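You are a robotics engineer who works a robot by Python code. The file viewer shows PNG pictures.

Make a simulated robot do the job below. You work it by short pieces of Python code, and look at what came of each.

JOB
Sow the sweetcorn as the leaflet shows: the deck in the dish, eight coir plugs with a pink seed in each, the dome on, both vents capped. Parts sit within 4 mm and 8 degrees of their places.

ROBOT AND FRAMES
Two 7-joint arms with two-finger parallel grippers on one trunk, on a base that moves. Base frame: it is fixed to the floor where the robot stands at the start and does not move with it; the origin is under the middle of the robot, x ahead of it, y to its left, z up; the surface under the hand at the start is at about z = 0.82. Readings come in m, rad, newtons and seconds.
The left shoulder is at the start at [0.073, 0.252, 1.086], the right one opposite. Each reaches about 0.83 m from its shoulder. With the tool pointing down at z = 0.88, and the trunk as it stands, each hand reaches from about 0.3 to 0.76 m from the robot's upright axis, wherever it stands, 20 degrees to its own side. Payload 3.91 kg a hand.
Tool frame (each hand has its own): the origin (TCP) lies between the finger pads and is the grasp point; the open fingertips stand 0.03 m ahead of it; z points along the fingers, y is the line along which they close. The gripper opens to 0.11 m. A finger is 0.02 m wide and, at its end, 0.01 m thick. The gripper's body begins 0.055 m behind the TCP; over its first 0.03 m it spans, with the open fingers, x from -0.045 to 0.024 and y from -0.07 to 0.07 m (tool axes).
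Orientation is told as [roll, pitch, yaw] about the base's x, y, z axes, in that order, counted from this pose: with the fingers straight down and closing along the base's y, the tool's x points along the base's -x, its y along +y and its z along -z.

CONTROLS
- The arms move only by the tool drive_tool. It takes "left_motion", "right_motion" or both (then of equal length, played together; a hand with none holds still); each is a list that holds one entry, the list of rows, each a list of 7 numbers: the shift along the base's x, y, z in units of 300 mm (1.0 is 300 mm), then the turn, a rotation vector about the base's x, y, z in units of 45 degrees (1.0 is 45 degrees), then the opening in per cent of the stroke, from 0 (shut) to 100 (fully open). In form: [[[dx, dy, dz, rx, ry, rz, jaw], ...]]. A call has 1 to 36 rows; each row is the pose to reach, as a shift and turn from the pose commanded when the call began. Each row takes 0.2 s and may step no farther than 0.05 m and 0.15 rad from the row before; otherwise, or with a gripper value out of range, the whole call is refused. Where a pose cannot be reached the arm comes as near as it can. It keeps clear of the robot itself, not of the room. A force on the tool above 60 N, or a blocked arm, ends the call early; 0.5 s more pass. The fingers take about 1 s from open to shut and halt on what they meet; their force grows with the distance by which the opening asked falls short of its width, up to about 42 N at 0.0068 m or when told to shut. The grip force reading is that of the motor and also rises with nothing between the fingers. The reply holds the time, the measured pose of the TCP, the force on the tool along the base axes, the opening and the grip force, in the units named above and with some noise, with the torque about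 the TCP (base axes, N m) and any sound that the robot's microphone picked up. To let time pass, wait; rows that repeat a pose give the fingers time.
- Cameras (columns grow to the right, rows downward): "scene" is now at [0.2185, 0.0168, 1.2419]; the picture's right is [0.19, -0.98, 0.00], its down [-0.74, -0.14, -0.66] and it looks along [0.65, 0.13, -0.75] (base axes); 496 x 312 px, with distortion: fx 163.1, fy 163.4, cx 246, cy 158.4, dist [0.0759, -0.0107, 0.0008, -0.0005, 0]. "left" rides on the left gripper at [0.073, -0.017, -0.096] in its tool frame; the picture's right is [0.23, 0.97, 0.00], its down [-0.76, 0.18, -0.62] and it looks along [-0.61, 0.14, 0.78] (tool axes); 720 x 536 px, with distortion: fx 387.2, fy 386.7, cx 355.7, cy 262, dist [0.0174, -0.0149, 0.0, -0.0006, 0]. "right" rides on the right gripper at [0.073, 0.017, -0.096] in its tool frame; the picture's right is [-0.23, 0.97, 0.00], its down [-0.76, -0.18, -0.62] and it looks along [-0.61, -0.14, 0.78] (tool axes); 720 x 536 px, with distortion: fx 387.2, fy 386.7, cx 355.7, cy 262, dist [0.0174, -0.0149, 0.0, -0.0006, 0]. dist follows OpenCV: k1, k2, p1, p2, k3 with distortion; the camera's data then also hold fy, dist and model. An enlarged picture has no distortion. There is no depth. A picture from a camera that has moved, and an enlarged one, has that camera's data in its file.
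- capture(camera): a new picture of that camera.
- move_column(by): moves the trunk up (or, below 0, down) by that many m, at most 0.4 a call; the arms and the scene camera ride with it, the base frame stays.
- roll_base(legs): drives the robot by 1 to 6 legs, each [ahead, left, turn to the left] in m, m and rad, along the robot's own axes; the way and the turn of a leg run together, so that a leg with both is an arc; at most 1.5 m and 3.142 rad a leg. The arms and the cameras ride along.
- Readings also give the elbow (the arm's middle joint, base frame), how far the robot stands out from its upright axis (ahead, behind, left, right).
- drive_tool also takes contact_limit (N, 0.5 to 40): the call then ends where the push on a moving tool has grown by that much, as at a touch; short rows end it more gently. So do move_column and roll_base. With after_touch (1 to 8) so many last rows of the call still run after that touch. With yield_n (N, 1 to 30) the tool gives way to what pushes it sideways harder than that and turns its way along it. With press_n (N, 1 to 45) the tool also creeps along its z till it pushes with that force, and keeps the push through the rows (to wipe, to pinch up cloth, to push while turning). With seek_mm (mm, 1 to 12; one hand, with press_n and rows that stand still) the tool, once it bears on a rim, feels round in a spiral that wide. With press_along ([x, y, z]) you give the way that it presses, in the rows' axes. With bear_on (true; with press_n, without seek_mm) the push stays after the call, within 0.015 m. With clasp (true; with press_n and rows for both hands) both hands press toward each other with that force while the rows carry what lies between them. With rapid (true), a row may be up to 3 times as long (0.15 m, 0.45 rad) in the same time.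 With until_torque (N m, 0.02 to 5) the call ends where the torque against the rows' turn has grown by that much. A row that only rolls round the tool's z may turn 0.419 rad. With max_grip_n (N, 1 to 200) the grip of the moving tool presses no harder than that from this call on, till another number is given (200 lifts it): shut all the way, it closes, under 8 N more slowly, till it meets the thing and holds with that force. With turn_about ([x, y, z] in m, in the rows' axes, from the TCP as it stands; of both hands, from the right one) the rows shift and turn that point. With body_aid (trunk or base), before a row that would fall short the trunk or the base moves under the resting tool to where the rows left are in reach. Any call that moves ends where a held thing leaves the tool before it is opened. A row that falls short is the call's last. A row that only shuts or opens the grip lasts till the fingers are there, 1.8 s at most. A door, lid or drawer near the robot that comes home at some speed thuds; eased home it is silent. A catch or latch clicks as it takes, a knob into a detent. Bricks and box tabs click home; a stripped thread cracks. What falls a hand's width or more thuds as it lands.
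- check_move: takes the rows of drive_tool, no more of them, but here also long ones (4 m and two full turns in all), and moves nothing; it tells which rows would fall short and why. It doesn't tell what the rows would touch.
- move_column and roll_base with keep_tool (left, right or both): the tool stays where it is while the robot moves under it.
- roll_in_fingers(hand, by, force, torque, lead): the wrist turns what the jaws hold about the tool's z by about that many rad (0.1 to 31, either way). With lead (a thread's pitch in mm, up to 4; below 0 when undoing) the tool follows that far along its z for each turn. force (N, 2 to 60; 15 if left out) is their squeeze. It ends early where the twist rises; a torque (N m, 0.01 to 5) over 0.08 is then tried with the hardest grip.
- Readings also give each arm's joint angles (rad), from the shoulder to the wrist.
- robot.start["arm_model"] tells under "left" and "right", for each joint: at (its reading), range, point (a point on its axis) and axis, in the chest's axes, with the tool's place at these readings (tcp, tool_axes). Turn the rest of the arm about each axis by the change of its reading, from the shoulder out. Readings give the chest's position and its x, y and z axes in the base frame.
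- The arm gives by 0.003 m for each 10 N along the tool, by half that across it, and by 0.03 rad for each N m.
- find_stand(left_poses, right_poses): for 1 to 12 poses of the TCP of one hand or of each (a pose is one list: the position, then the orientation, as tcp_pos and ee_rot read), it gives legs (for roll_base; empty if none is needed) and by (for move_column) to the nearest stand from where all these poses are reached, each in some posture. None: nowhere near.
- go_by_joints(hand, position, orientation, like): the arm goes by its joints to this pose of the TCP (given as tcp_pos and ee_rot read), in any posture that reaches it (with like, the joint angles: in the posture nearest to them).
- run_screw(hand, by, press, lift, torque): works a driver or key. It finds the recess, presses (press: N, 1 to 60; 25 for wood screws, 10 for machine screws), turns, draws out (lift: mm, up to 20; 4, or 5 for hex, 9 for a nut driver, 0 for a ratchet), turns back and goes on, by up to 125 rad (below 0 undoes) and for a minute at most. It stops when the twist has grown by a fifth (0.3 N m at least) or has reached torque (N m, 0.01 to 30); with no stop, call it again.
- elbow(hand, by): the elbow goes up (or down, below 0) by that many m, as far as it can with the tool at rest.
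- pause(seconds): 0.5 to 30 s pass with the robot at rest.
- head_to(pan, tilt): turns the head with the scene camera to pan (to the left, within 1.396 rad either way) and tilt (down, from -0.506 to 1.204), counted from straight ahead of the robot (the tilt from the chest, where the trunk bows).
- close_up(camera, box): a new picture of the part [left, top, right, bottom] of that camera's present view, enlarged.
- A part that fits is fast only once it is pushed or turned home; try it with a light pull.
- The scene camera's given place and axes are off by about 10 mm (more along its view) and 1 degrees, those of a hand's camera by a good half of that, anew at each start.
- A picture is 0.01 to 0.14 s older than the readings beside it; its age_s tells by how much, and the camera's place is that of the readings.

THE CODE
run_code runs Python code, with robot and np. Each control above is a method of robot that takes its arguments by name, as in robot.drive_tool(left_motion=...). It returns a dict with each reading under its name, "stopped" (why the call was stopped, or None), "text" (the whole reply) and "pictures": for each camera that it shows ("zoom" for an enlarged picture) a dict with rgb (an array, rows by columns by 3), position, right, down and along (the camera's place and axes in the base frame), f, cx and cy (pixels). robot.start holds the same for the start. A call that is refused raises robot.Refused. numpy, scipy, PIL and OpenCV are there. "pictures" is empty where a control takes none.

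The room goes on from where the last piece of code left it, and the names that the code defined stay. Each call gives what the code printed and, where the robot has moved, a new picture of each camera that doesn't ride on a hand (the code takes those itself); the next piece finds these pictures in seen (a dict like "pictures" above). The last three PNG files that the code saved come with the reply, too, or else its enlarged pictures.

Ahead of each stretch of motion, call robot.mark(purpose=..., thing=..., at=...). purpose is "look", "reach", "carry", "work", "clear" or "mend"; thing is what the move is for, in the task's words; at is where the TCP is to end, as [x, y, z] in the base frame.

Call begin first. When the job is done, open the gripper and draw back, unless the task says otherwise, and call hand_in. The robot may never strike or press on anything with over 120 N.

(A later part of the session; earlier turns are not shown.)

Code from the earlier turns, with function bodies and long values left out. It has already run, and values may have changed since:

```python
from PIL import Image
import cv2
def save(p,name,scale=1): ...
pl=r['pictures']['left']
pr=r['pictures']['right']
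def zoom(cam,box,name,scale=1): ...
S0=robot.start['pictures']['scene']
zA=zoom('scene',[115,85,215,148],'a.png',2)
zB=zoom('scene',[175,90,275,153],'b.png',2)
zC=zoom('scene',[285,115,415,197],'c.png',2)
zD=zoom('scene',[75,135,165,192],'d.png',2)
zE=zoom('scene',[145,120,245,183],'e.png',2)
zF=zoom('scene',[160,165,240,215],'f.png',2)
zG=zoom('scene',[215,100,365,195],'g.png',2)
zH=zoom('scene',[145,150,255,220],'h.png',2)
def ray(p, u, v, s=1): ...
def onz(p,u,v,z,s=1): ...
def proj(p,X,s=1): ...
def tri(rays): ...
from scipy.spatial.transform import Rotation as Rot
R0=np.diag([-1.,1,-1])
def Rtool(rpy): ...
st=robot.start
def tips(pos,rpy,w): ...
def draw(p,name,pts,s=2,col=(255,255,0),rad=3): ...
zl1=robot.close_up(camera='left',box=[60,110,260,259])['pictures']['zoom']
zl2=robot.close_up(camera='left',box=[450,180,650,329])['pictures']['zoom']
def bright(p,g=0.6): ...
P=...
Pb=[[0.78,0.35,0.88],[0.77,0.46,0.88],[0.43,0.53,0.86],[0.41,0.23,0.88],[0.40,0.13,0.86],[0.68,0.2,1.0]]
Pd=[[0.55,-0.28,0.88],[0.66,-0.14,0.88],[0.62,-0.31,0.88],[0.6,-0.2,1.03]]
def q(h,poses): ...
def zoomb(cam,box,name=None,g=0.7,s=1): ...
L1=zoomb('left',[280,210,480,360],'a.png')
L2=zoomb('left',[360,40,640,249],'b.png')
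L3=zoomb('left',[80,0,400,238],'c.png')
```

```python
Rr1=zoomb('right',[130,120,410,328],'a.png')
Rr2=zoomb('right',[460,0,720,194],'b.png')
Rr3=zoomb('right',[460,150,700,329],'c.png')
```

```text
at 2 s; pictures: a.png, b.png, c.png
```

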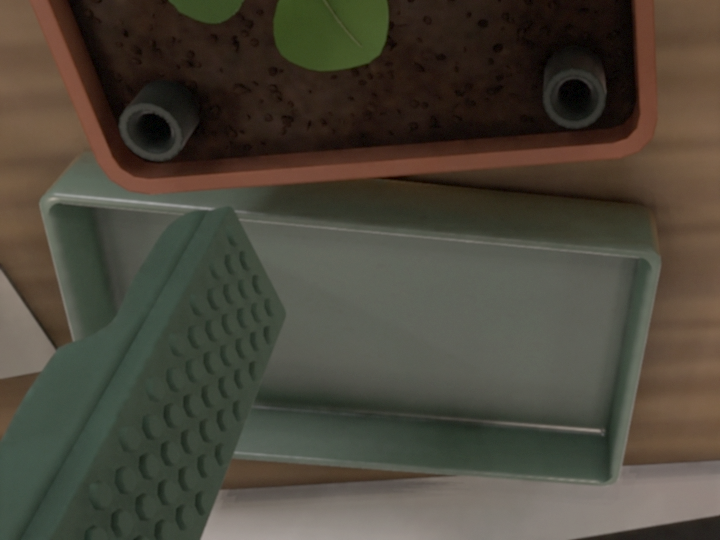

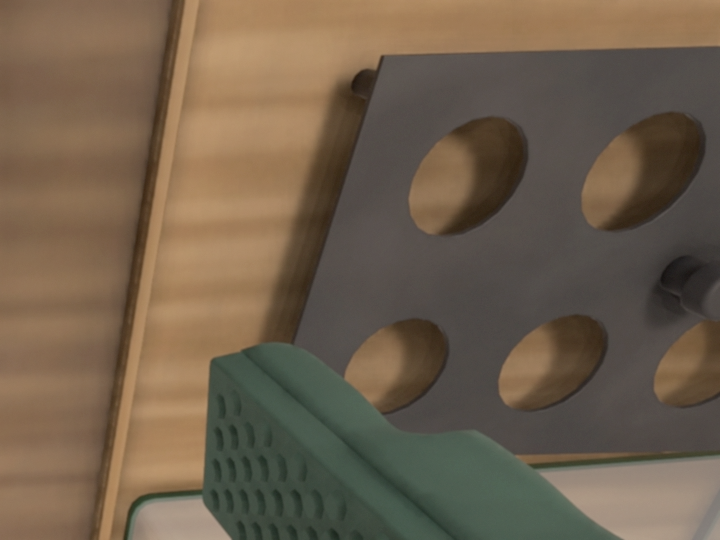

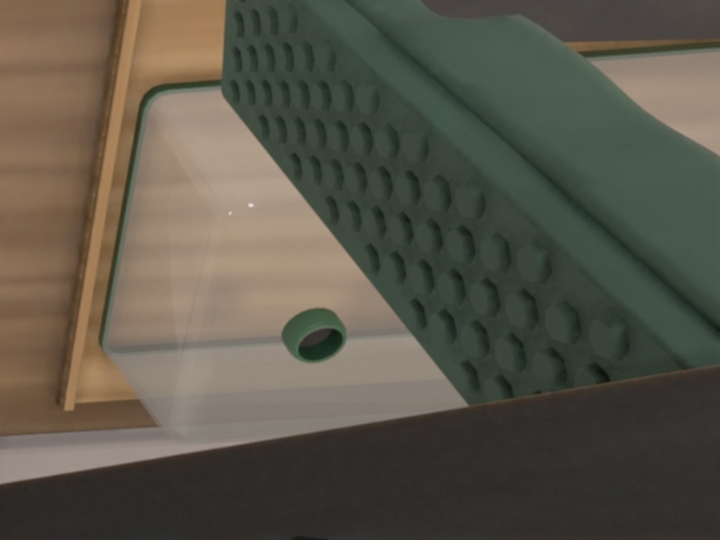

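```python
from scipy.optimize import least_squares
OBS=[]  # (cam, pic, name, u, v, s, sigma_rad)
def add(cam,p,d,s=1,sig=0.0012):
    for k,(u,v) in d.items(): OBS.append((cam,p,k,u,v,s,sig))
add('scene',zD,dict(sA1=(322,179),sA2=(435,215),sA3=(679,295),sB1=(188,284),sB2=(426,367),sB3=(558,412),sC=(771,452),bNL=(8,338)),2)
add('scene',zA,dict(sD=(319,459),p2=(181,485),p3=(470,396),p4=(555,302),p5=(388,237),p6=(651,237),p7=(498,162),p8=(768,180)),2)
add('scene',zE,dict(dNL=(47,321),dFL=(316,81),dNR=(738,572),dFR=(930,270),hN1=(218,284),hN2=(361,334),hN3=(512,387),hN4=(672,443),hF1=(341,167),hF2=(477,209),hF3=(621,257),hF4=(772,306),knob=(476,238)),2)
add('scene',zF,dict(p1=(218,199)),2)
add('scene',zB,dict(vR=(699,261),vL=(299,178),bFR=(918,326)),2)
add('scene',zC,dict(sk1=(224,358),sk2=(725,487),cFL=(238,84),cNL=(137,263),cNR=(878,537),cFR=(876,283)),2,0.002)
add('scene',zH,dict(sk2=(703,377),cFL=(104,268),cNL=(90,542),cNR=(850,316),cFR=(740,119)),2,0.003)
add('left',L2,dict(sA1=(470,406),sA2=(374,368),sA3=(160,283),sB1=(549,305),sB2=(342,214),sB3=(223,163),sC=(52,127),dNL=(86,365),bNL=(695,270)))
add('left',L1,dict(sD=(561,237),dFL=(202,255),hF1=(121,125),p2=(640,156),p3=(334,282),p4=(281,414),p5=(508,507),p6=(205,501)))
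add('left',L3,dict(dNR=(32,117),hN1=(580,442),hN2=(449,388),hN3=(305,330),hN4=(147,264),hF2=(403,508),hF3=(272,461),p1=(336,73)))
add('left',zl1,dict(knob=(622,335)))
add('right',Rr2,dict(dNR=(383,56),hN3=(643,171),hN4=(468,176),hF3=(553,362),hF4=(396,365)))
add('right',Rr3,dict(vR=(319,344),bFR=(68,408)))
add('right',Rr1,dict(sk1=(574,98),sk2=(150,132),cFL=(615,482),cNL=(657,256),cNR=(45,201)),1,0.002)
PLANES=[['sA1','sA2','sA3','sB1','sB2','sB3'],['sC','sD'],['dNL','dFL','dNR','dFR']+['h%s%d'%(a,i) for a in 'NF' for i in (1,2,3,4)],['p%d'%i for i in range(1,9)],['cFL','cNL','cNR','cFR'],['vR','vL'],['sk1','sk2'],['bNL','bFR']]
FOBS=[]  # finger obs: cam,pic,tcp,rpy,w,sx,sy,u,v
for cam,p,sx,sy,uv in [('left',zl1,1,-1,(452,108)),('left',zl1,-1,-1,(461,300)),('left',zl2,1,1,(211,103)),('left',zl2,-1,1,(129,255)),
   ('right',Rr1,1,-1,(232,207)),('right',Rr1,-1,-1,(286,313)),('right',Rr2,1,1,(211,358)),('right',Rr2,-1,1,(202,497))]:
    FOBS.append((cam,p,0.11,sx,sy,uv))
NOM={'left':(np.array([0.073,-0.017,-0.096]),), 'right':(np.array([0.073,0.017,-0.096]),)}
def Rcam(p): 
    M=np.stack([p['right'],p['down'],p['along']],1).astype(float); U,_,Vt=np.linalg.svd(M); return U@Vt
# nominal mount from start
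MOUNT={}
for h,p in (('left',pl),('right',pr)):
    Rt=R0.copy()
    print(h,Rt.T@(p['position']-np.array(st[h+'_tcp_pos'])), Rtool(st[h+'_ee_rot']).T@Rcam(p))
    MOUNT[h]=(Rt.T@(p['position']-np.array(st[h+'_tcp_pos'])),Rt.T@Rcam(p))
def cdir(p,u,v,s):
    o,d=ray(p,u,v,s); M=np.stack([p['right'],p['down'],p['along']],1); d=np.linalg.solve(M,d); return d/np.linalg.norm(d)
CAMS=['scene','left','right']
CAL={c:np.zeros(6) for c in CAMS}
LM={}
def fix(cam,p,cal=None):
    c=(CAL if cal is None else cal)[cam]; R=Rcam(p); q=dict(p)
    q['position']=np.array(p['position'])+R@c[:3]; R2=R@Rot.from_rotvec(c[3:]).as_matrix()
    q['right'],q['down'],q['along']=R2[:,0],R2[:,1],R2[:,2]; return q
def BA(verbose=True):
    global FP
    names=sorted({o[2] for o in OBS})
    for n in names:
        if n not in LM:
            rs=[ray(o[1],o[3],o[4],o[5]) for o in OBS if o[2]==n]
            o,d=rs[0]; LM[n]=o+d*(0.88-o[2])/d[2]
    idx={n:i for i,n in enumerate(names)}
    ci=np.array([CAMS.index(o[0]) for o in OBS]); Ps=np.array([o[1]['position'] for o in OBS],float); Rs=np.array([Rcam(o[1]) for o in OBS])
    Ds=np.array([cdir(o[1],o[3],o[4],o[5]) for o in OBS]); li=np.array([idx[o[2]] for o in OBS]); sg=np.array([o[6] for o in OBS])
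    FD=[cdir(f[1],*f[5],1) for f in FOBS]
    prior=np.array([[.005,.005,.009,.01,.01,.01],[.003,.003,.005,.006,.006,.006],[.003,.003,.005,.006,.006,.006]])
    def res(x,parts=False):
        c=x[:18].reshape(3,6); fp=x[18:21]; X=x[21:].reshape(-1,3)
        dR=Rot.from_rotvec(c[:,3:]).as_matrix()
        v=np.einsum('nji,nj->ni',Rs,X[li]-Ps)-c[ci,:3]; v=np.einsum('nji,nj->ni',dR[ci],v)
        rng=np.linalg.norm(v,axis=1); e=v/rng[:,None]-Ds
        out=[(e/np.sqrt(sg**2+(0.0003/rng)**2)[:,None]).ravel(),(c/prior).ravel(),fp/np.array([0.001,0.001,0.001])]
        fe=[]
        for f,d in zip(FOBS,FD):
            k=CAMS.index(f[0]); t,Rm=MOUNT[f[0]]
            Xt=np.array([f[3]*(0.01+fp[0]),f[4]*(f[2]/2+fp[1]),0.03+fp[2]])
            vv=dR[k].T@(Rm.T@(Xt-t)-c[k,:3]); fe.append((vv/np.linalg.norm(vv)-d)/0.003)
        out.append(np.ravel(fe))
        for pln in PLANES:
            z=np.array([X[idx[n],2] for n in pln if n in idx])
            if len(z)>1: out.append((z-z.mean())/0.0004)
        if parts: return np.linalg.norm(e,axis=1)*rng,np.linalg.norm(fe,axis=1)
        return np.concatenate(out)
    x0=np.concatenate([CAL[c] for c in CAMS]+[np.zeros(3)]+[LM[n] for n in names])
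    s=least_squares(res,x0,loss='soft_l1',f_scale=2,x_scale=0.01)
    for k,c in enumerate(CAMS): CAL[c]=s.x[6*k:6*k+6]
    FP=s.x[18:21]
    for n in names: LM[n]=s.x[21+3*idx[n]:24+3*idx[n]]
    e,fe=res(s.x,True); sd=np.sqrt(np.diag(np.linalg.pinv(s.jac.T@s.jac)))
    if verbose:
        for k,c in enumerate(CAMS): print(c,CAL[c],'sd',sd[6*k:6*k+6])
        print('fp',FP,'finger res',fe,'rms mm',1000*np.sqrt((e**2).mean()))
        print('worst',[(OBS[i][0],OBS[i][2],round(e[i]*1000,1)) for i in np.argsort(-e)[:6]])
    return {n:sd[21+3*idx[n]:24+3*idx[n]] for n in names}
SD=BA()
for n in sorted(LM): print(n,LM[n],SD[n])
```

```text
left [ 0.0713 -0.0184 -0.0964] [[ 0.2266 -0.7625 -0.606 ]
 [ 0.974   0.1752  0.1437]
 [-0.0033 -0.6228  0.7824]]
right [ 0.0731  0.0179 -0.093 ] [[-0.229  -0.7595 -0.6088]
 [ 0.9734 -0.1792 -0.1426]
 [-0.0008 -0.6253  0.7804]]
scene [ 0.0011  0.0125 -0.0046  0.0032 -0.0018 -0.0007] sd [0.0015 0.0018 0.0017 0.003  0.0025 0.0017]
left [ 0.0034 -0.      0.0084 -0.0042 -0.0024  0.0016] sd [0.0007 0.0008 0.002  0.0039 0.0042 0.0021]
right [-0.0076  0.008   0.0042  0.0003 -0.0006  0.005 ] sd [0.0006 0.0008 0.0019 0.0032 0.003  0.0022]
fp [-0.0005  0.0004 -0.0001] finger res [0.3809 0.4532 0.2561 0.3533 0.5336 0.1007 0.3223 0.8505] rms mm 0.43381514908050023
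worst [('scene', 'cFR', np.float64(1.8)), ('scene', 'cFL', np.float64(1.5)), ('right', 'cFL', np.float64(1.0)), ('scene', 'cFR', np.float64(0.9)), ('scene', 'dNR', np.float64(0.8)), ('scene', 'cNR', np.float64(0.8))]
bFR [0.7733 0.0335 0.8254] [0.0041 0.0014 0.0041]
bNL [0.4321 0.6004 0.8253] [0.0017 0.0038 0.0041]
cFL [ 0.7393 -0.1301  0.8612] [0.005  0.0018 0.0045]
cFR [ 0.6486 -0.3808  0.8612] [0.0048 0.004  0.0045]
cNL [ 0.6041 -0.0804  0.8612] [0.0035 0.0013 0.0045]
cNR [ 0.5146 -0.3324  0.8612] [0.0029 0.0033 0.0045]
dFL [0.6388 0.3578 0.8547] [0.0024 0.0015 0.0029]
dFR [0.5839 0.108  0.8548] [0.0021 0.0011 0.0029]
dNL [0.5059 0.3859 0.8548] [0.0017 0.0014 0.0029]
dNR [0.4531 0.1358 0.8548] [0.0014 0.0009 0.0029]
hF1 [0.5944 0.3253 0.8548] [0.0021 0.0013 0.0029]
hF2 [0.5823 0.2686 0.8549] [0.002  0.0011 0.0029]
hF3 [0.5704 0.2119 0.8548] [0.0018 0.001  0.0029]
hF4 [0.5578 0.1553 0.8548] [0.0018 0.001  0.0029]
hN1 [0.5318 0.3388 0.8549] [0.0018 0.0012 0.0029]
hN2 [0.5197 0.2822 0.8548] [0.0017 0.001  0.0029]
hN3 [0.5078 0.2254 0.8548] [0.0016 0.0009 0.0029]
hN4 [0.4954 0.1686 0.8549] [0.0015 0.0009 0.0029]
knob [0.5459 0.2473 0.8798] [0.0018 0.001  0.003 ]
p1 [0.4139 0.2383 0.8695] [0.0013 0.0008 0.0029]
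p2 [0.5614 0.4695 0.8695] [0.002  0.0019 0.0029]
p3 [0.6273 0.3974 0.8695] [0.0024 0.0016 0.0029]
p4 [0.6885 0.3953 0.8696] [0.0028 0.0017 0.0029]
p5 [0.7178 0.4844 0.8695] [0.0031 0.0023 0.0029]
p6 [0.7386 0.3795 0.8695] [0.0031 0.0017 0.0029]
p7 [0.7807 0.47   0.8695] [0.0039 0.0029 0.0029]
p8 [0.789  0.3496 0.8695] [0.0037 0.0022 0.0029]
sA1 [0.4971 0.5411 0.8375] [0.0018 0.0025 0.0033]
sA2 [0.4905 0.497  0.8375] [0.0018 0.0022 0.0033]
sA3 [0.4767 0.4065 0.8375] [0.0016 0.0015 0.0032]
sB1 [0.4528 0.5477 0.8375] [0.0016 0.0025 0.0033]
sB2 [0.4392 0.4594 0.8375] [0.0015 0.0018 0.0033]
sB3 [0.4325 0.4132 0.8375] [0.0014 0.0015 0.0032]
sC [0.4365 0.3558 0.8288] [0.0015 0.0012 0.0033]
sD [0.6263 0.4772 0.8288] [0.0026 0.0023 0.0033]
sk1 [ 0.4958 -0.0921  0.9256] [0.0021 0.0011 0.0037]
sk2 [ 0.4731 -0.2365  0.9256] [0.0021 0.0021 0.0037]
vL [0.7051 0.2625 0.9086] [0.0047 0.0026 0.0037]
vR [0.6812 0.1075 0.9086] [0.0035 0.0016 0.0037]
at 2 s; pictures: none, as the robot has not moved
```

```python
AM=robot.start['arm_model']
CH_P=np.array(st['chest position']); CH_R=np.array(st['chest axes']).T
print(CH_R, CH_P+CH_R@np.array(AM['left']['tcp']))
def fk(h,qj):
    m=AM[h]; R=np.eye(3); t=np.zeros(3); pts=[]; axs=[]
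    for i in range(7):
        a=np.array(m['axis'][i]); a=a/np.linalg.norm(a); p=np.array(m['point'][i])
        pts.append(R@p+t); axs.append(R@a)
        Ri=Rot.from_rotvec(a*(qj[i]-m['at'][i])).as_matrix()
        t=t+R@(p-Ri@p); R=R@Ri
    return R@np.array(m['tcp'])+t, R@np.array(m['tool_axes']).T, np.array(pts), np.array(axs)
def ik(h,pos,Rw,q0,chp,chR,it=100):
    pc=chR.T@(np.array(pos)-chp); Rc=chR.T@Rw; qj=np.array(q0,float); lo,hi=np.array(AM[h]['range']).T
    for _ in range(it):
        p,R,pts,axs=fk(h,qj)
        e=np.concatenate([pc-p,0.3*Rot.from_matrix(Rc@R.T).as_rotvec()])
        J=np.vstack([np.cross(axs,p-pts).T,0.3*axs.T])
        Jp=J.T@np.linalg.inv(J@J.T+1e-4*np.eye(6))
        u=(qj-(lo+hi)/2)/((hi-lo)/2)
        dq=Jp@e-(np.eye(7)-Jp@J)@(0.15*u**3)
        dq*=min(1,0.3/np.abs(dq).max()); qj=np.clip(qj+dq,lo+0.01,hi-0.01)
    p,R,pts,axs=fk(h,qj)
    return qj,np.linalg.norm(pc-p),pts@chR.T+chp
def Rz(a): return Rot.from_euler('z',a).as_matrix()
D=np.radians
tg={'p7':([0.781,0.47,0.885],20),'p8':([0.789,0.35,0.885],10),'sB1':([0.453,0.548,0.865],-10),'p1':([0.414,0.238,0.885],-10),'cap':([0.39,0.14,0.86],-10),'hFR':([0.628,-0.324,0.885],-20),'hFL':([0.686,-0.16,0.885],-20),'dishup':([0.627,-0.23,1.03],-20)}
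for bx,by,hd in [(0.01,0.08,-50),(0.01,0.1,-60),(0.02,0.14,-70)]:
    chR=Rz(D(hd))@CH_R; chp=Rz(D(hd))@CH_P+np.array([bx,by,0])
    print('stand',bx,by,hd,'shoulder',chp+chR@np.array([0.02,0.252,0]))
    for n,(p,y) in tg.items():
        qj,e,pts=ik('left',p,Rtool([0,0,D(y)]),AM['left']['at'],chp,chR)
        print(' ',n,round(e,4),qj.round(2),'elbow',pts[3].round(2),'d',np.linalg.norm(pts[5]-pts[1]).round(3))
for pit in (0,-0.2,-0.35,-0.5):
    print(pit,q('left',[p+[0,pit,D(y)] for p,y in tg.values()]))
```

```text
[[ 0.8595  0.      0.5112]
 [ 0.      1.      0.    ]
 [-0.5112  0.      0.8595]] [0.4176 0.3279 1.0932]
stand 0.01 0.08 -50 shoulder [0.2502 0.1863 1.0865]
  p7 0.0 [-0.15  1.29  1.15  0.9   1.12 -1.77  0.28] elbow [0.48 0.42 1.03] d 0.602
  p8 0.0 [-0.13  1.33  0.93  1.19  1.3  -1.74  0.48] elbow [0.49 0.41 1.03] d 0.563
  sB1 0.0 [-0.84  0.29  1.56  1.92  1.41 -1.68 -0.24] elbow [0.15 0.5  1.03] d 0.416
  p1 0.0836 [-0.77  0.62  1.4   2.5   1.49 -1.77  0.99] elbow [0.26 0.51 1.01] d 0.259
  cap 0.1119 [-0.52  1.09  0.89  2.5   1.31 -1.74  1.6 ] elbow [0.42 0.46 1.  ] d 0.259
  hFR 0.1665 [-0.94  2.56  1.25  0.81  1.84 -1.43  1.  ] elbow [0.56 0.07 1.11] d 0.612
  hFL 0.0001 [-0.72  2.43  0.95  1.24  1.94 -1.28  0.92] elbow [0.57 0.12 1.15] d 0.557
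  dishup 0.0282 [-0.59  2.56  1.15  1.11  1.99 -1.58  1.02] elbow [0.55 0.08 1.2 ] d 0.576
stand 0.01 0.1 -60 shoulder [0.265  0.1629 1.0865]
  p7 0.0 [-0.42  1.11  1.55  0.92  1.02 -1.81  0.21] elbow [0.49 0.4  1.02] d 0.601
  p8 0.0 [-0.39  1.12  1.34  1.24  1.19 -1.82  0.42] elbow [0.49 0.4  1.01] d 0.557
  sB1 0.0 [-0.88  0.09  1.59  1.87  1.43 -1.64 -0.32] elbow [0.15 0.47 1.04] d 0.43
  p1 0.0921 [-0.87  0.28  1.49  2.5   1.49 -1.71  0.84] elbow [0.22 0.49 1.03] d 0.259
  cap 0.1362 [-0.73  0.71  1.1   2.5   1.27 -1.75  1.45] elbow [0.36 0.47 1.  ] d 0.259
  hFR 0.0471 [-0.88  2.56  1.14  0.87  1.91 -1.39  1.01] elbow [ 0.55 -0.01  1.12] d 0.605
  hFL 0.0 [-0.56  2.2   0.77  1.39  1.94 -1.24  0.97] elbow [0.59 0.12 1.17] d 0.531
  dishup 0.0 [-0.44  2.39  0.96  1.27  2.02 -1.54  1.08] elbow [0.56 0.07 1.22] d 0.551
stand 0.02 0.14 -70 shoulder [0.282  0.1577 1.0865]
  p7 0.0 [-0.69  0.88  1.68  1.01  1.18 -1.77  0.28] elbow [0.48 0.42 1.03] d 0.589
  p8 0.0 [-0.6   0.92  1.55  1.32  1.23 -1.81  0.46] elbow [0.49 0.41 1.01] d 0.542
  sB1 0.0 [-0.9  -0.13  1.6   1.88  1.45 -1.62 -0.35] elbow [0.16 0.46 1.04] d 0.427
  p1 0.1084 [-0.91 -0.02  1.52  2.5   1.49 -1.67  0.76] elbow [0.19 0.48 1.05] d 0.259
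  cap 0.1655 [-0.84  0.41  1.16  2.5   1.23 -1.72  1.39] elbow [0.33 0.48 1.02] d 0.259
  hFR 0.0001 [-0.8   2.46  1.    0.98  1.97 -1.34  1.07] elbow [ 0.55 -0.03  1.14] d 0.593
  hFL 0.0 [-0.37  2.03  0.58  1.48  1.9  -1.24  1.04] elbow [0.6  0.12 1.17] d 0.514
  dishup 0.0 [-0.3   2.23  0.81  1.36  2.02 -1.53  1.15] elbow [0.58 0.07 1.22] d 0.536
0 legs: None by: None
-0.2 legs: None by: None
-0.35 legs: None by: None
-0.5 legs: None by: None
at 2 s; pictures: scene
```

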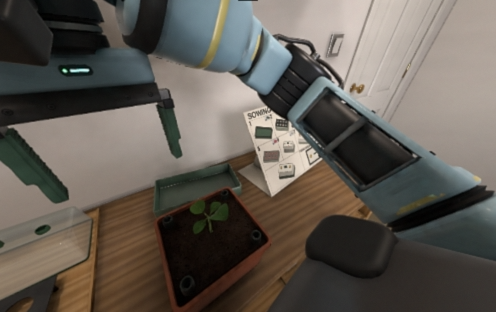

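```python
save(bright(S0,0.6),'a.png',2.5)
Lx=zoomb('left',[380,0,720,253],'b.png',0.5)
Rx=zoomb('right',[90,0,400,230],'c.png',0.6)
A=[[0.546,0.247,0.90,0,0,D(-12)],[0.414,0.238,0.885,0,0,0],[0.628,-0.324,0.885,0,0,D(-20)],[0.627,-0.23,1.0,0,0,D(-20)],[0.561,0.47,0.885,0,0,0]]
print(q('left',A))
B=[[0.781,0.47,0.885,0,0,D(20)],[0.789,0.35,0.885,0,0,0],[0.453,0.548,0.865,0,0,0],[0.686,-0.16,0.885,0,0,D(-20)],[0.666,-0.215,0.885,0,0,D(-20)]]
print(q('left',B))
print(q('left',B+[[0.628,-0.324,0.885,0,0,D(-20)]]))
print(q('right',B))
print(q('right',B+[[0.628,-0.324,0.885,0,0,D(-20)]]))
print(q('right',A))
```

```text
legs: [[0.0, 0.0, -1.047]] by: -0.1
legs: [[0.0, 0.15, 0.0], [0.0, 0.0, -1.047]] by: 0.0
legs: None by: None
legs: [[0.0, 0.225, 0.0], [0.0, 0.0, 1.047]] by: 0.0
legs: None by: None
legs: [[0.0, 0.075, 0.0], [0.0, 0.0, 1.047]] by: 0.0
at 2 s; pictures: scene, a.png, b.png, c.png
```

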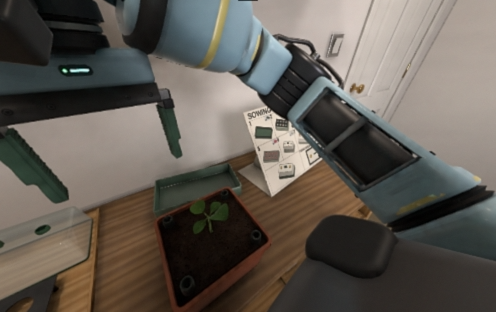

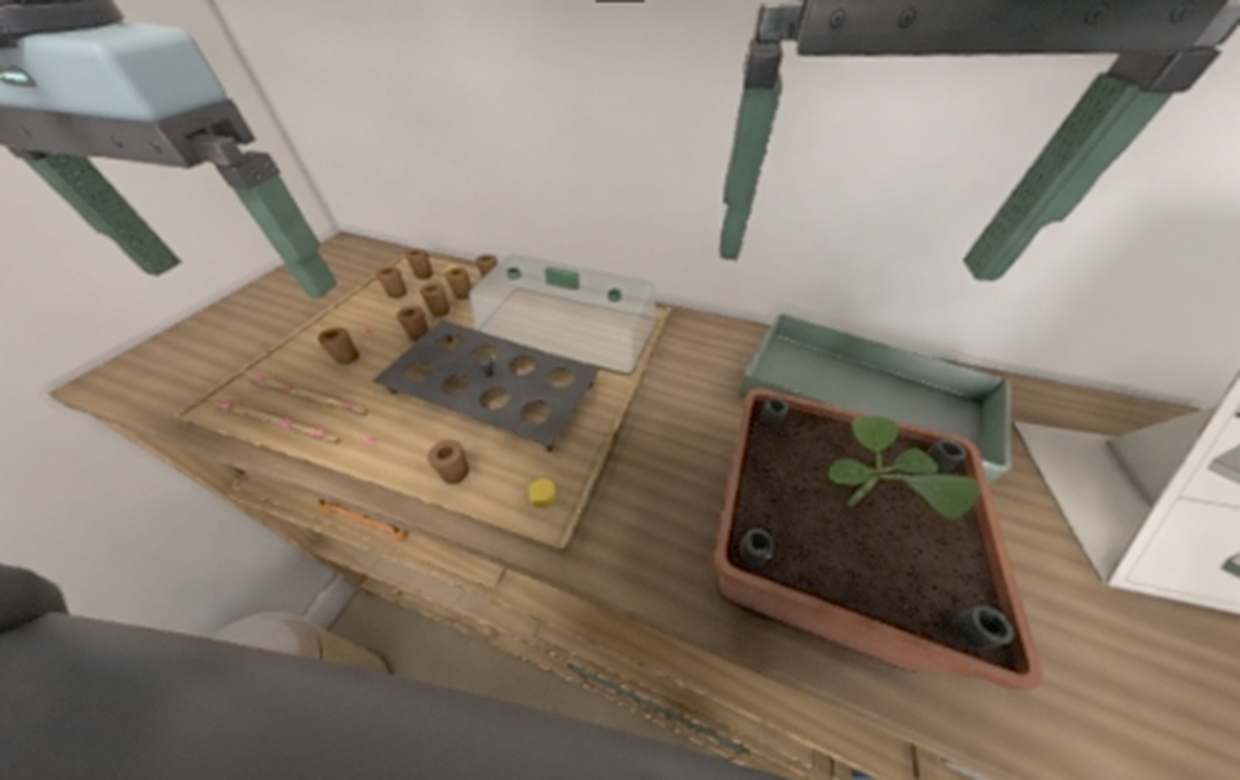

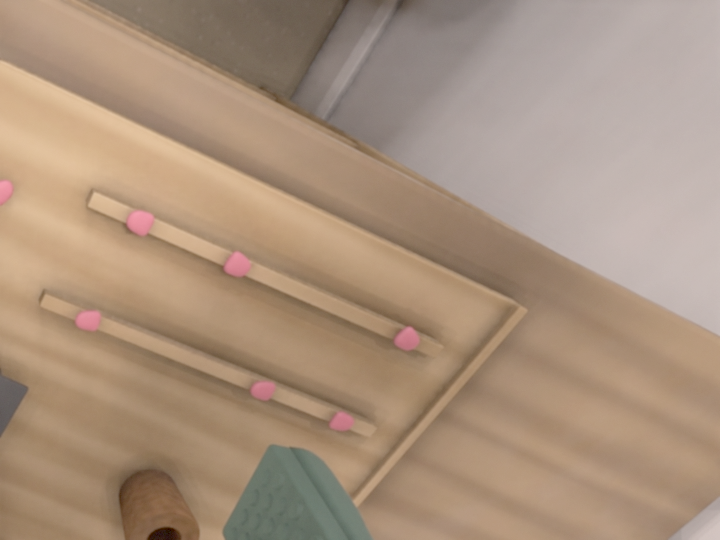

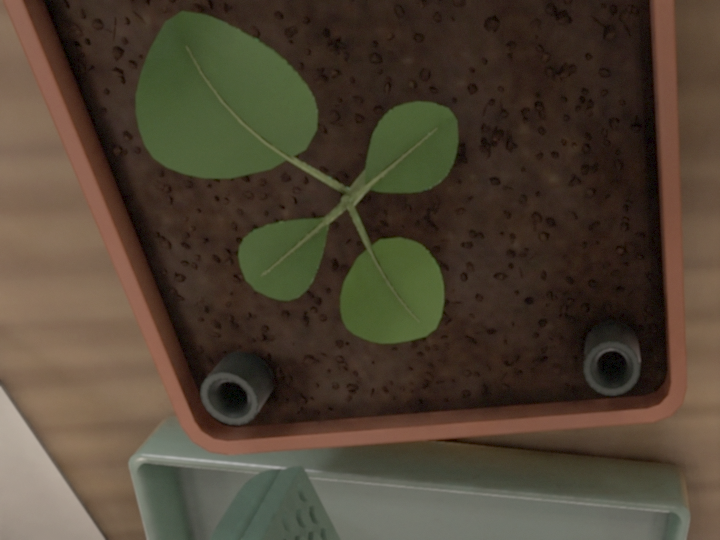

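```python
def T3(*obs): return tri([ray(fix(c,p),u,v,s) for c,p,u,v,s in obs])
print('stem',T3(('right',Rx,347,200,1),('scene',zC,527,554,2)))
print('leaf far',T3(('right',Rx,420,321,1),('scene',zC,481,399,2)))
print('leaf r',T3(('right',Rx,262,275,1),('scene',zC,660,525,2)))
print('leaf l',T3(('right',Rx,438,128,1),('scene',zC,404,565,2)))
print('leaf big',T3(('right',Rx,186,46,1),('scene',zH,700,589,2)))
print('rim FL',T3(('right',Rx,680,412,1),('scene',zC,150,312,2)),'rim FR',T3(('right',Rx,205,450,1),('scene',zC,785,470,2)))
S0f=fix('scene',S0)
print('edge',[onz(S0f,u,v,0.82,2.5) for u,v in [(50,393),(500,570),(1000,760)]],onz(fix('left',Lx),720,337,0.82),onz(fix('left',Lx),60,0,0.82))
print('back wall',[onz(fix('scene',zA),222,87,0.82,2),onz(fix('scene',zC),0,70,0.82,2),onz(fix('scene',zC),992,280,0.82,2)])
print('cap1',onz(fix('scene',zF),699,385,0.839,2),'cap2',onz(fix('left',L1),280,493,0.826))
tg={'p7':([0.781,0.47,0.885],20),'p8':([0.789,0.35,0.885],10),'cap2':([0.80,0.42,0.86],20),'sB1':([0.453,0.548,0.865],-10),'sC':([0.4365,0.356,0.857],0),'deck':([0.546,0.247,0.89],-12),'p1':([0.414,0.238,0.885],20),'hFR':([0.628,-0.324,0.885],-20),'hNR':([0.567,-0.302,0.885],-20),'hFRup':([0.628,-0.324,0.97],-20),'hFL':([0.686,-0.16,0.885],-20),'dishup':([0.627,-0.23,1.03],-20)}
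for bx,by,hd in [(0.0,-0.02,-60),(0.0,-0.02,-70),(0.015,0.11,-70),(0.018,0.13,-75),(0.02,0.15,-80)]:
    chR=Rz(D(hd))@CH_R; chp=Rz(D(hd))@CH_P+np.array([bx,by,0])
    print('stand',bx,by,hd,'shoulder',chp+chR@np.array([0.02,0.252,0]))
    for n,(p,y) in tg.items():
        qj,e,pts=ik('left',p,Rtool([0,0,D(y)]),AM['left']['at'],chp,chR)
        print(' ',n,round(e,4),qj.round(2),'elbow',pts[3].round(2),'d',np.linalg.norm(pts[5]-pts[1]).round(3))
```

```text
stem (array([ 0.4119, -0.1525,  0.9594]), [0.00021210551496698356, 0.00021210551496692525])
leaf far (array([ 0.4452, -0.1392,  0.9788]), [3.3660394828957675e-05, 3.366039482900485e-05])
leaf r (array([ 0.4253, -0.186 ,  0.9625]), [0.00012842551768776884, 0.00012842551768771376])
leaf l (array([ 0.3995, -0.1188,  0.9637]), [3.132285004938519e-05, 3.132285004939787e-05])
leaf big (array([ 0.3648, -0.1622,  0.9986]), [0.00017349856441097465, 0.00017349856441100528])
rim FL (array([ 0.5254, -0.0717,  0.9126]), [0.0002878197900667844, 0.0002878197900669167]) rim FR (array([ 0.4968, -0.2674,  0.9102]), [0.0010794387562538855, 0.0010794387562539202])
edge [array([0.4404, 0.786 , 0.82  ]), array([0.3257, 0.1526, 0.82  ]), array([ 0.2769, -0.2582,  0.82  ])] [0.424  0.7024 0.82  ] [0.3689 0.3604 0.82  ]
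back wall [array([0.8999, 0.7108, 0.82  ]), array([ 0.7836, -0.0201,  0.82  ]), array([ 0.7108, -0.4777,  0.82  ])]
cap1 [0.4062 0.1332 0.839 ] cap2 [0.7809 0.4168 0.826 ]
stand 0.0 -0.02 -60 shoulder [0.255  0.0429 1.0865]
  p7 0.029 [-0.09  1.37  2.35  0.29 -0.19 -1.65 -0.36] elbow [0.52 0.25 1.06] d 0.642
  p8 0.0001 [-0.31  1.19  1.53  0.77  0.91 -1.8  -0.03] elbow [0.5  0.26 1.02] d 0.616
  cap2 0.0235 [-0.2   1.42  1.69  0.12  0.61 -1.56 -0.22] elbow [0.54 0.22 1.07] d 0.643
  sB1 0.0 [-0.89  0.27  1.63  1.32  1.41 -1.63 -0.69] elbow [0.2  0.37 1.04] d 0.543
  sC 0.0 [-0.87  0.04  1.54  2.13  1.42 -1.63  0.07] elbow [0.13 0.35 1.03] d 0.364
  deck 0.0 [-0.83  0.46  1.57  2.16  1.47 -1.75  0.31] elbow [0.27 0.37 1.03] d 0.356
  p1 0.0069 [-0.9   0.04  1.57  2.5   1.5  -1.68  0.82] elbow [0.13 0.35 1.04] d 0.259
  hFR 0.0 [-0.6   2.3   0.84  1.43  1.93 -1.23  1.12] elbow [ 0.57 -0.04  1.17] d 0.523
  hNR 0.0 [-0.5   2.26  0.77  1.71  1.87 -1.18  1.33] elbow [ 0.57 -0.01  1.18] d 0.465
  hFRup 0.0 [-0.46  2.3   0.88  1.4   1.98 -1.4   1.09] elbow [ 0.56 -0.03  1.2 ] d 0.528
  hFL 0.0 [-0.14  1.91  0.4   1.66  1.82 -1.25  0.93] elbow [0.57 0.11 1.16] d 0.477
  dishup 0.0 [-0.07  2.11  0.65  1.64  2.01 -1.51  1.08] elbow [0.56 0.07 1.23] d 0.48
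stand 0.0 -0.02 -70 shoulder [ 0.262  -0.0023  1.0865]
  p7 0.0706 [-0.71  1.17  2.38  0.14  0.43 -1.56 -0.33] elbow [0.52 0.21 1.07] d 0.643
  p8 0.0001 [-0.72  1.09  1.8   0.52  1.06 -1.69 -0.18] elbow [0.51 0.22 1.05] d 0.634
  cap2 0.0469 [-0.61  1.27  2.56  0.08  0.06 -1.52 -0.27] elbow [0.54 0.19 1.07] d 0.642
  sB1 0.8567 [-1.14  2.56  0.81  0.04  1.81 -2.   -2.99] elbow [ 0.52 -0.21  1.03] d 0.641
  sC 0.0 [-0.89 -0.14  1.57  1.99  1.43 -1.61 -0.08] elbow [0.13 0.3  1.04] d 0.401
  deck 0.0 [-0.89  0.22  1.61  2.07  1.48 -1.71  0.16] elbow [0.25 0.33 1.04] d 0.378
  p1 0.0001 [-0.91 -0.21  1.61  2.41  1.5  -1.67  0.63] elbow [0.11 0.29 1.05] d 0.285
  hFR 0.0 [-0.33  2.03  0.56  1.61  1.87 -1.22  1.17] elbow [ 0.58 -0.03  1.17] d 0.487
  hNR 0.0 [-0.18  2.    0.46  1.87  1.8  -1.19  1.38] elbow [ 0.58 -0.01  1.18] d 0.428
  hFRup 0.0 [-0.15  2.05  0.58  1.58  1.94 -1.41  1.14] elbow [ 0.58 -0.02  1.2 ] d 0.493
  hFL 0.0 [-0.14  1.37  0.8   1.77  1.44 -1.71  0.92] elbow [0.57 0.12 1.04] d 0.452
  dishup 0.0 [ 0.51  1.97  0.08  1.78  1.97 -1.55  1.1 ] elbow [0.56 0.07 1.22] d 0.45
stand 0.015 0.11 -70 shoulder [0.277  0.1277 1.0865]
  p7 0.0 [-0.71  0.93  1.73  0.84  1.14 -1.74  0.15] elbow [0.49 0.38 1.04] d 0.609
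  p8 0.0 [-0.61  0.92  1.58  1.23  1.2  -1.81  0.36] elbow [0.49 0.38 1.01] d 0.558
  cap2 0.0 [-0.58  0.96  1.61  0.92  1.12 -1.73  0.27] elbow [0.5  0.37 1.01] d 0.6
  sB1 0.0 [-0.9  -0.09  1.61  1.75  1.45 -1.62 -0.44] elbow [0.16 0.44 1.04] d 0.457
  sC 0.0001 [-0.9  -0.18  1.5   2.43  1.41 -1.61  0.33] elbow [0.14 0.43 1.04] d 0.281
  deck 0.0001 [-0.84  0.39  1.56  2.38  1.49 -1.74  0.64] elbow [0.32 0.45 1.03] d 0.294
  p1 0.085 [-0.92 -0.08  1.54  2.5   1.5  -1.67  1.14] elbow [0.17 0.44 1.05] d 0.259
  hFR 0.0001 [-0.72  2.36  0.92  1.14  1.97 -1.29  1.1 ] elbow [ 0.56 -0.03  1.15] d 0.572
  hNR 0.0 [-0.6   2.32  0.84  1.45  1.92 -1.22  1.33] elbow [ 0.57 -0.01  1.17] d 0.518
  hFRup 0.0001 [-0.59  2.37  0.95  1.1   1.99 -1.46  1.09] elbow [ 0.56 -0.02  1.18] d 0.577
  hFL 0.0 [-0.25  1.95  0.48  1.55  1.86 -1.25  1.03] elbow [0.6  0.12 1.16] d 0.5
  dishup 0.0 [-0.2   2.16  0.73  1.46  2.01 -1.52  1.15] elbow [0.58 0.07 1.22] d 0.518
stand 0.018 0.13 -75 shoulder [0.2806 0.1248 1.0865]
  p7 0.0 [-0.79  0.83  1.73  0.85  1.22 -1.71  0.16] elbow [0.49 0.38 1.04] d 0.608
  p8 0.0 [-0.69  0.83  1.63  1.24  1.25 -1.78  0.37] elbow [0.49 0.38 1.02] d 0.556
  cap2 0.0 [-0.68  0.86  1.64  0.93  1.18 -1.7   0.28] elbow [0.5  0.37 1.02] d 0.599
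  sB1 0.0 [-0.91 -0.18  1.62  1.74  1.45 -1.61 -0.45] elbow [0.17 0.44 1.05] d 0.458
  sC 0.0001 [-0.9  -0.28  1.51  2.42  1.41 -1.61  0.31] elbow [0.14 0.42 1.04] d 0.282
  deck 0.0001 [-0.87  0.29  1.58  2.39  1.5  -1.72  0.63] elbow [0.32 0.45 1.04] d 0.292
  p1 0.0864 [-0.92 -0.19  1.55  2.5   1.5  -1.66  1.12] elbow [0.16 0.43 1.05] d 0.259
  hFR 0.0001 [-0.67  2.28  0.85  1.17  1.97 -1.28  1.12] elbow [ 0.57 -0.03  1.15] d 0.568
  hNR 0.0 [-0.54  2.23  0.77  1.48  1.92 -1.22  1.34] elbow [ 0.57 -0.01  1.17] d 0.514
  hFRup 0.0 [-0.53  2.29  0.88  1.13  1.99 -1.45  1.1 ] elbow [ 0.56 -0.02  1.18] d 0.572
  hFL 0.0 [-0.07  1.86  0.33  1.57  1.82 -1.28  1.05] elbow [0.61 0.13 1.16] d 0.496
  dishup 0.0 [-0.09  2.09  0.62  1.48  1.99 -1.54  1.17] elbow [0.58 0.08 1.22] d 0.514
stand 0.02 0.15 -80 shoulder [0.2811 0.1219 1.0865]
  p7 0.0 [-0.85  0.74  1.72  0.84  1.28 -1.68  0.16] elbow [0.49 0.38 1.05] d 0.609
  p8 0.0 [-0.76  0.74  1.66  1.23  1.28 -1.75  0.37] elbow [0.49 0.38 1.03] d 0.557
  cap2 0.0 [-0.75  0.78  1.66  0.93  1.23 -1.68  0.28] elbow [0.5  0.37 1.03] d 0.599
  sB1 0.0 [-0.91 -0.27  1.63  1.73  1.45 -1.61 -0.46] elbow [0.17 0.43 1.05] d 0.461
  sC 0.0001 [-0.9  -0.37  1.53  2.42  1.42 -1.6   0.3 ] elbow [0.13 0.42 1.04] d 0.284
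  deck 0.0001 [-0.89  0.19  1.59  2.39  1.51 -1.71  0.62] elbow [0.32 0.45 1.04] d 0.293
  p1 0.085 [-0.92 -0.29  1.56  2.5   1.5  -1.66  1.1 ] elbow [0.16 0.43 1.05] d 0.259
  hFR 0.0 [-0.61  2.19  0.78  1.18  1.97 -1.28  1.12] elbow [ 0.57 -0.03  1.15] d 0.565
  hNR 0.0 [-0.48  2.15  0.69  1.49  1.92 -1.22  1.35] elbow [ 0.58 -0.01  1.17] d 0.511
  hFRup 0.0 [-0.47  2.2   0.81  1.15  1.99 -1.45  1.11] elbow [ 0.57 -0.02  1.18] d 0.57
  hFL 0.0 [ 0.25  1.76  0.06  1.58  1.75 -1.34  1.07] elbow [0.61 0.13 1.14] d 0.493
  dishup 0.0 [ 0.04  2.02  0.49  1.49  1.97 -1.56  1.18] elbow [0.59 0.08 1.21] d 0.511
at 2 s; pictures: none, as the robot has not moved
```

```python
zGf=fix('scene',zG)
bl=onz(zGf,385,623,0.82,2); br=onz(zGf,715,385,0.82,2); print('leaflet bottom',bl,br, onz(fix('right',pr),62,127,0.82))
e=(br-bl)/np.linalg.norm(br-bl)
o,d=ray(zGf,198,82,2); t=((bl-o)@e)/(d@e); print('top-left',o+t*d)
for p in ([0.5,-0.5,0.95],[0.4,-0.55,0.95],[0.35,-0.55,0.95],[0.3,-0.55,0.95]):
    print(p,q('left',[p+[0,0,D(-60)],[0.85,0.05,0.9,0,0,0]]))
for p in ([0.6,-0.33,0.95],[0.55,-0.35,0.95],[0.5,-0.38,0.95],[0.45,-0.42,0.95]):
    print(p,q('left',[p+[0,0,D(-40)],[0.7,0.5,0.9,0,0,0]]))
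```

```text
leaflet bottom [ 0.4357 -0.4077  0.82  ] [ 0.4221 -0.7568  0.82  ] [ 0.4315 -0.4041  0.82  ]
top-left [ 0.5894 -0.4137  1.0783]
[0.5, -0.5, 0.95] legs: [[0.0, 0.0, -1.571]] by: 0.0
[0.4, -0.55, 0.95] legs: [[0.0, 0.0, -1.571]] by: 0.0
[0.35, -0.55, 0.95] legs: [[0.0, 0.0, -1.571]] by: 0.0
[0.3, -0.55, 0.95] legs: [[0.0, -0.075, 0.0], [0.0, 0.0, -1.047]] by: 0.0
[0.6, -0.33, 0.95] legs: [[0.0, 0.075, 0.0], [0.0, 0.0, -1.047]] by: 0.0
[0.55, -0.35, 0.95] legs: [[0.0, 0.075, 0.0], [0.0, 0.0, -1.047]] by: 0.0
[0.5, -0.38, 0.95] legs: [[0.0, 0.075, 0.0], [0.0, 0.0, -1.047]] by: 0.0
[0.45, -0.42, 0.95] legs: [[0.0, 0.075, 0.0], [0.0, 0.0, -1.047]] by: 0.0
at 2 s; pictures: scene
```

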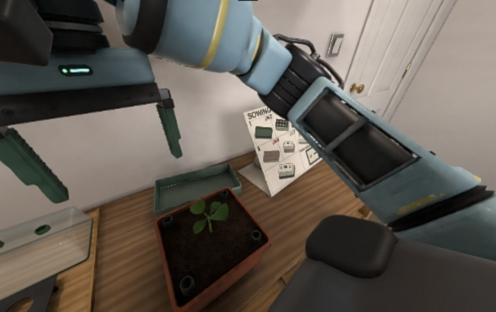

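```python
robot.mark(purpose='reach',thing='deck',at=[0.418,0.328,1.093])
r=robot.roll_base(legs=[[0.004,-0.03,-1.2]],keep_tool='left')
print(r['text']); CUR=r
```

```text
clock: 4.3
left_tcp_pos: [0.4172, 0.3273, 1.0933]
left_ee_rot: [-0.002, -0.002, -0.004]
left_ft_force: [0.8, 0.7, -0.2]
left_moment: [0.0, 0.01, 0.01]
left_width: 0.1099
left_grip_force: 0.1
left_joint angles: [0.487, 1.735, 0.623, 2.122, 2.037, -1.948, 0.92]
left_elbow: [0.2282, 0.5345, 1.1559]
right_tcp_pos: [0.402, -0.1664, 1.1494]
right_ee_rot: [0.0, 0.001, -0.227]
right_ft_force: [0.1, -0.6, -0.3]
right_moment: [0.02, -0.01, -0.03]
right_width: 0.11
right_grip_force: 0.0
right_joint angles: [2.428, 0.342, -1.178, 1.679, -1.18, 2.011, -1.655]
right_elbow: [0.2917, -0.416, 1.1977]
trunk travel left (down, up): [-0.35, 0.164]
robot x, y, heading: [0.0037, -0.0042, -0.227]
stands out: [0.477, 0.306, 0.65, 0.408]
chest position: [0.0536, -0.0184, 1.0959]
chest axes: [[0.8379, -0.1914, -0.5111], [0.2226, 0.9749, -0.0001], [0.4983, -0.1137, 0.8595]]
head pan, tilt: [-0.75, 0.602]
cut short: leg 1
at 4 s; pictures: scene
```

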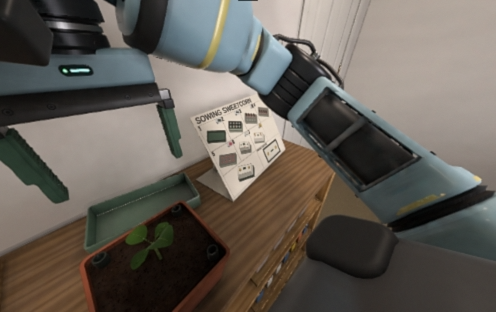

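```python
S2=seen['scene']
z1=zoom('scene',[190,100,280,157],'a.png',2.5)
z2=zoom('scene',[205,135,295,192],'b.png',2.5)
zI=zoom('scene',[75,168,205,250],'c.png',2)
print(r['stopped'])
```

```text
None
at 4 s; pictures: a.png, b.png, c.png
```

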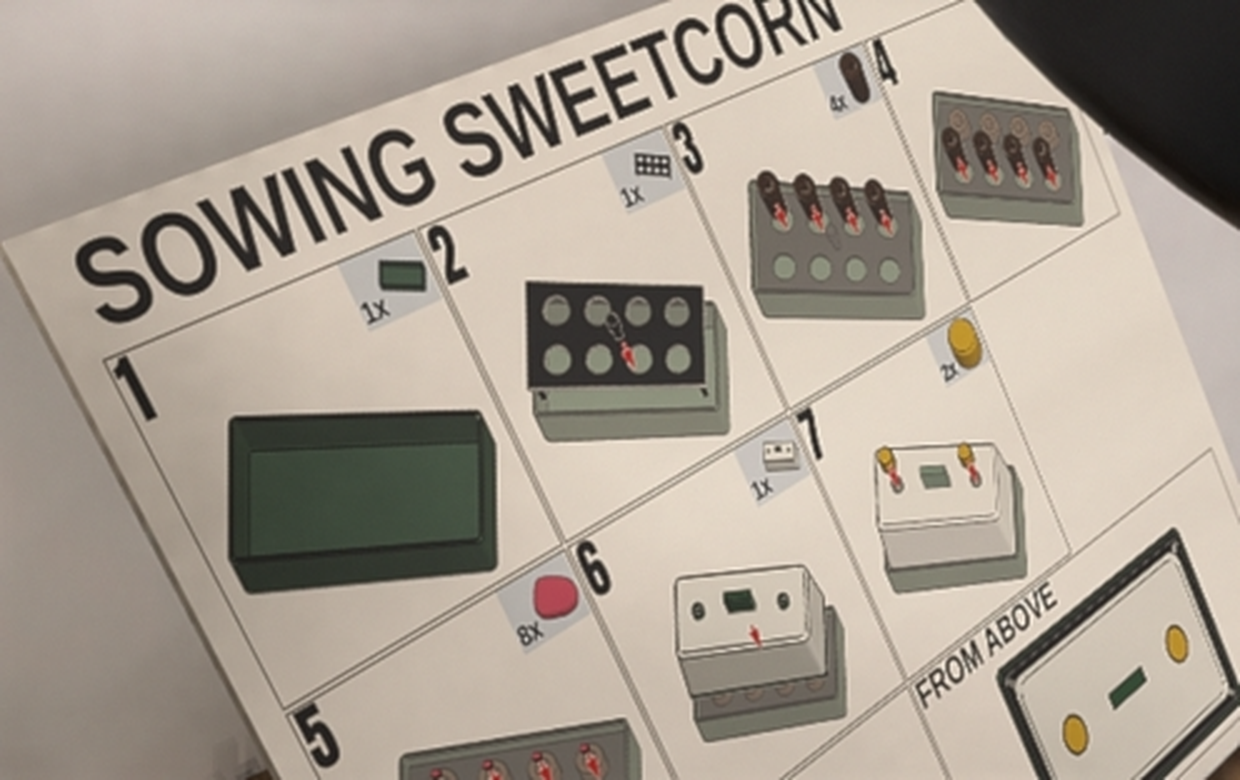

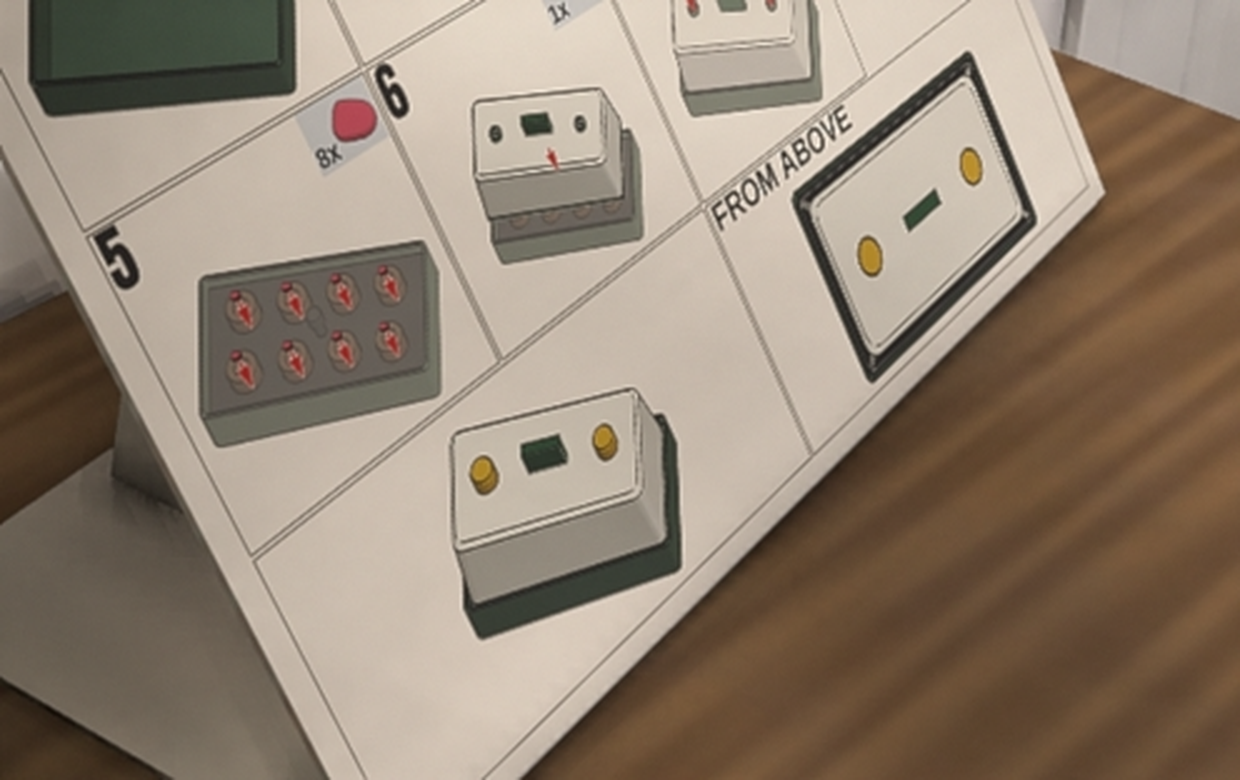

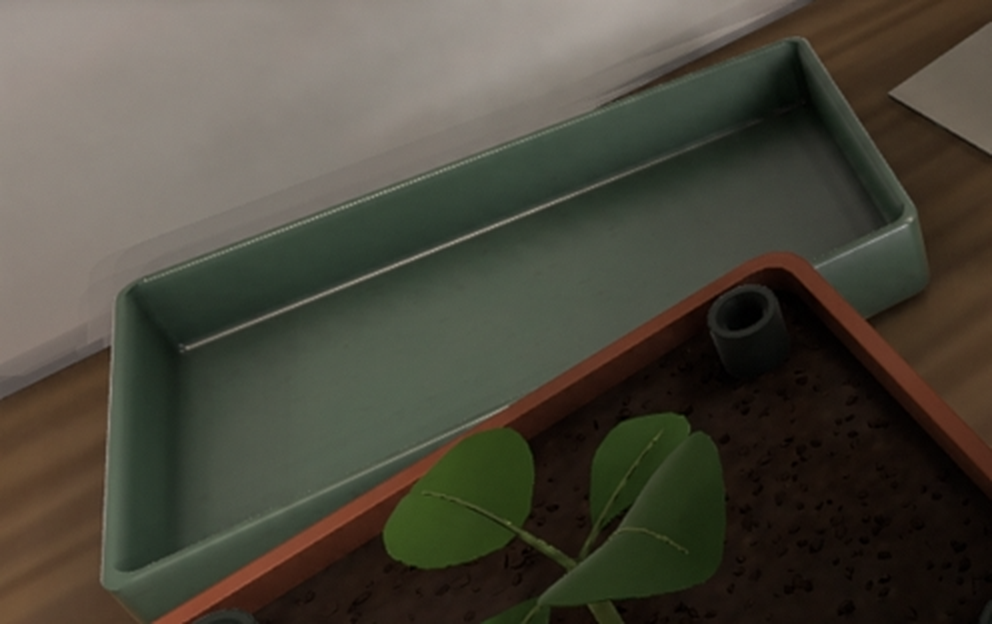

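```python
def cap(cam): return robot.capture(camera=cam)['pictures'][cam]
def overlay(cam,p,name,names=None,s=1.5,g=0.7,extra=None):
    pf=fix(cam,p); im=cv2.resize(bright(p,g)['rgb'],None,fx=s,fy=s,interpolation=cv2.INTER_CUBIC)
    d={n:LM[n] for n in (names if names is not None else LM)}
    if extra: d.update(extra)
    for n,X in d.items():
        if (np.array(X)-pf['position'])@pf['along']<0.02: continue
        u,v=proj(pf,X,s)[0]
        if 0<=u<im.shape[1] and 0<=v<im.shape[0]:
            cv2.drawMarker(im,(int(round(u)),int(round(v))),(0,255,255),cv2.MARKER_CROSS,7,1); cv2.putText(im,n,(int(u)+6,int(v)-6),0,0.4,(255,255,0),1)
    Image.fromarray(im).save(name)
pl2=cap('left'); pr2=cap('right')
overlay('left',pl2,'a.png'); overlay('right',pr2,'b.png')
print(pl2['position'],pl2['along'],pl['position'],pl['along'])
```

```text
[0.3463 0.3096 1.1885] [ 0.6107  0.1371 -0.7799] [0.3468 0.3095 1.189 ] [ 0.6057  0.1433 -0.7827]
at 4 s; pictures: a.png, b.png
```

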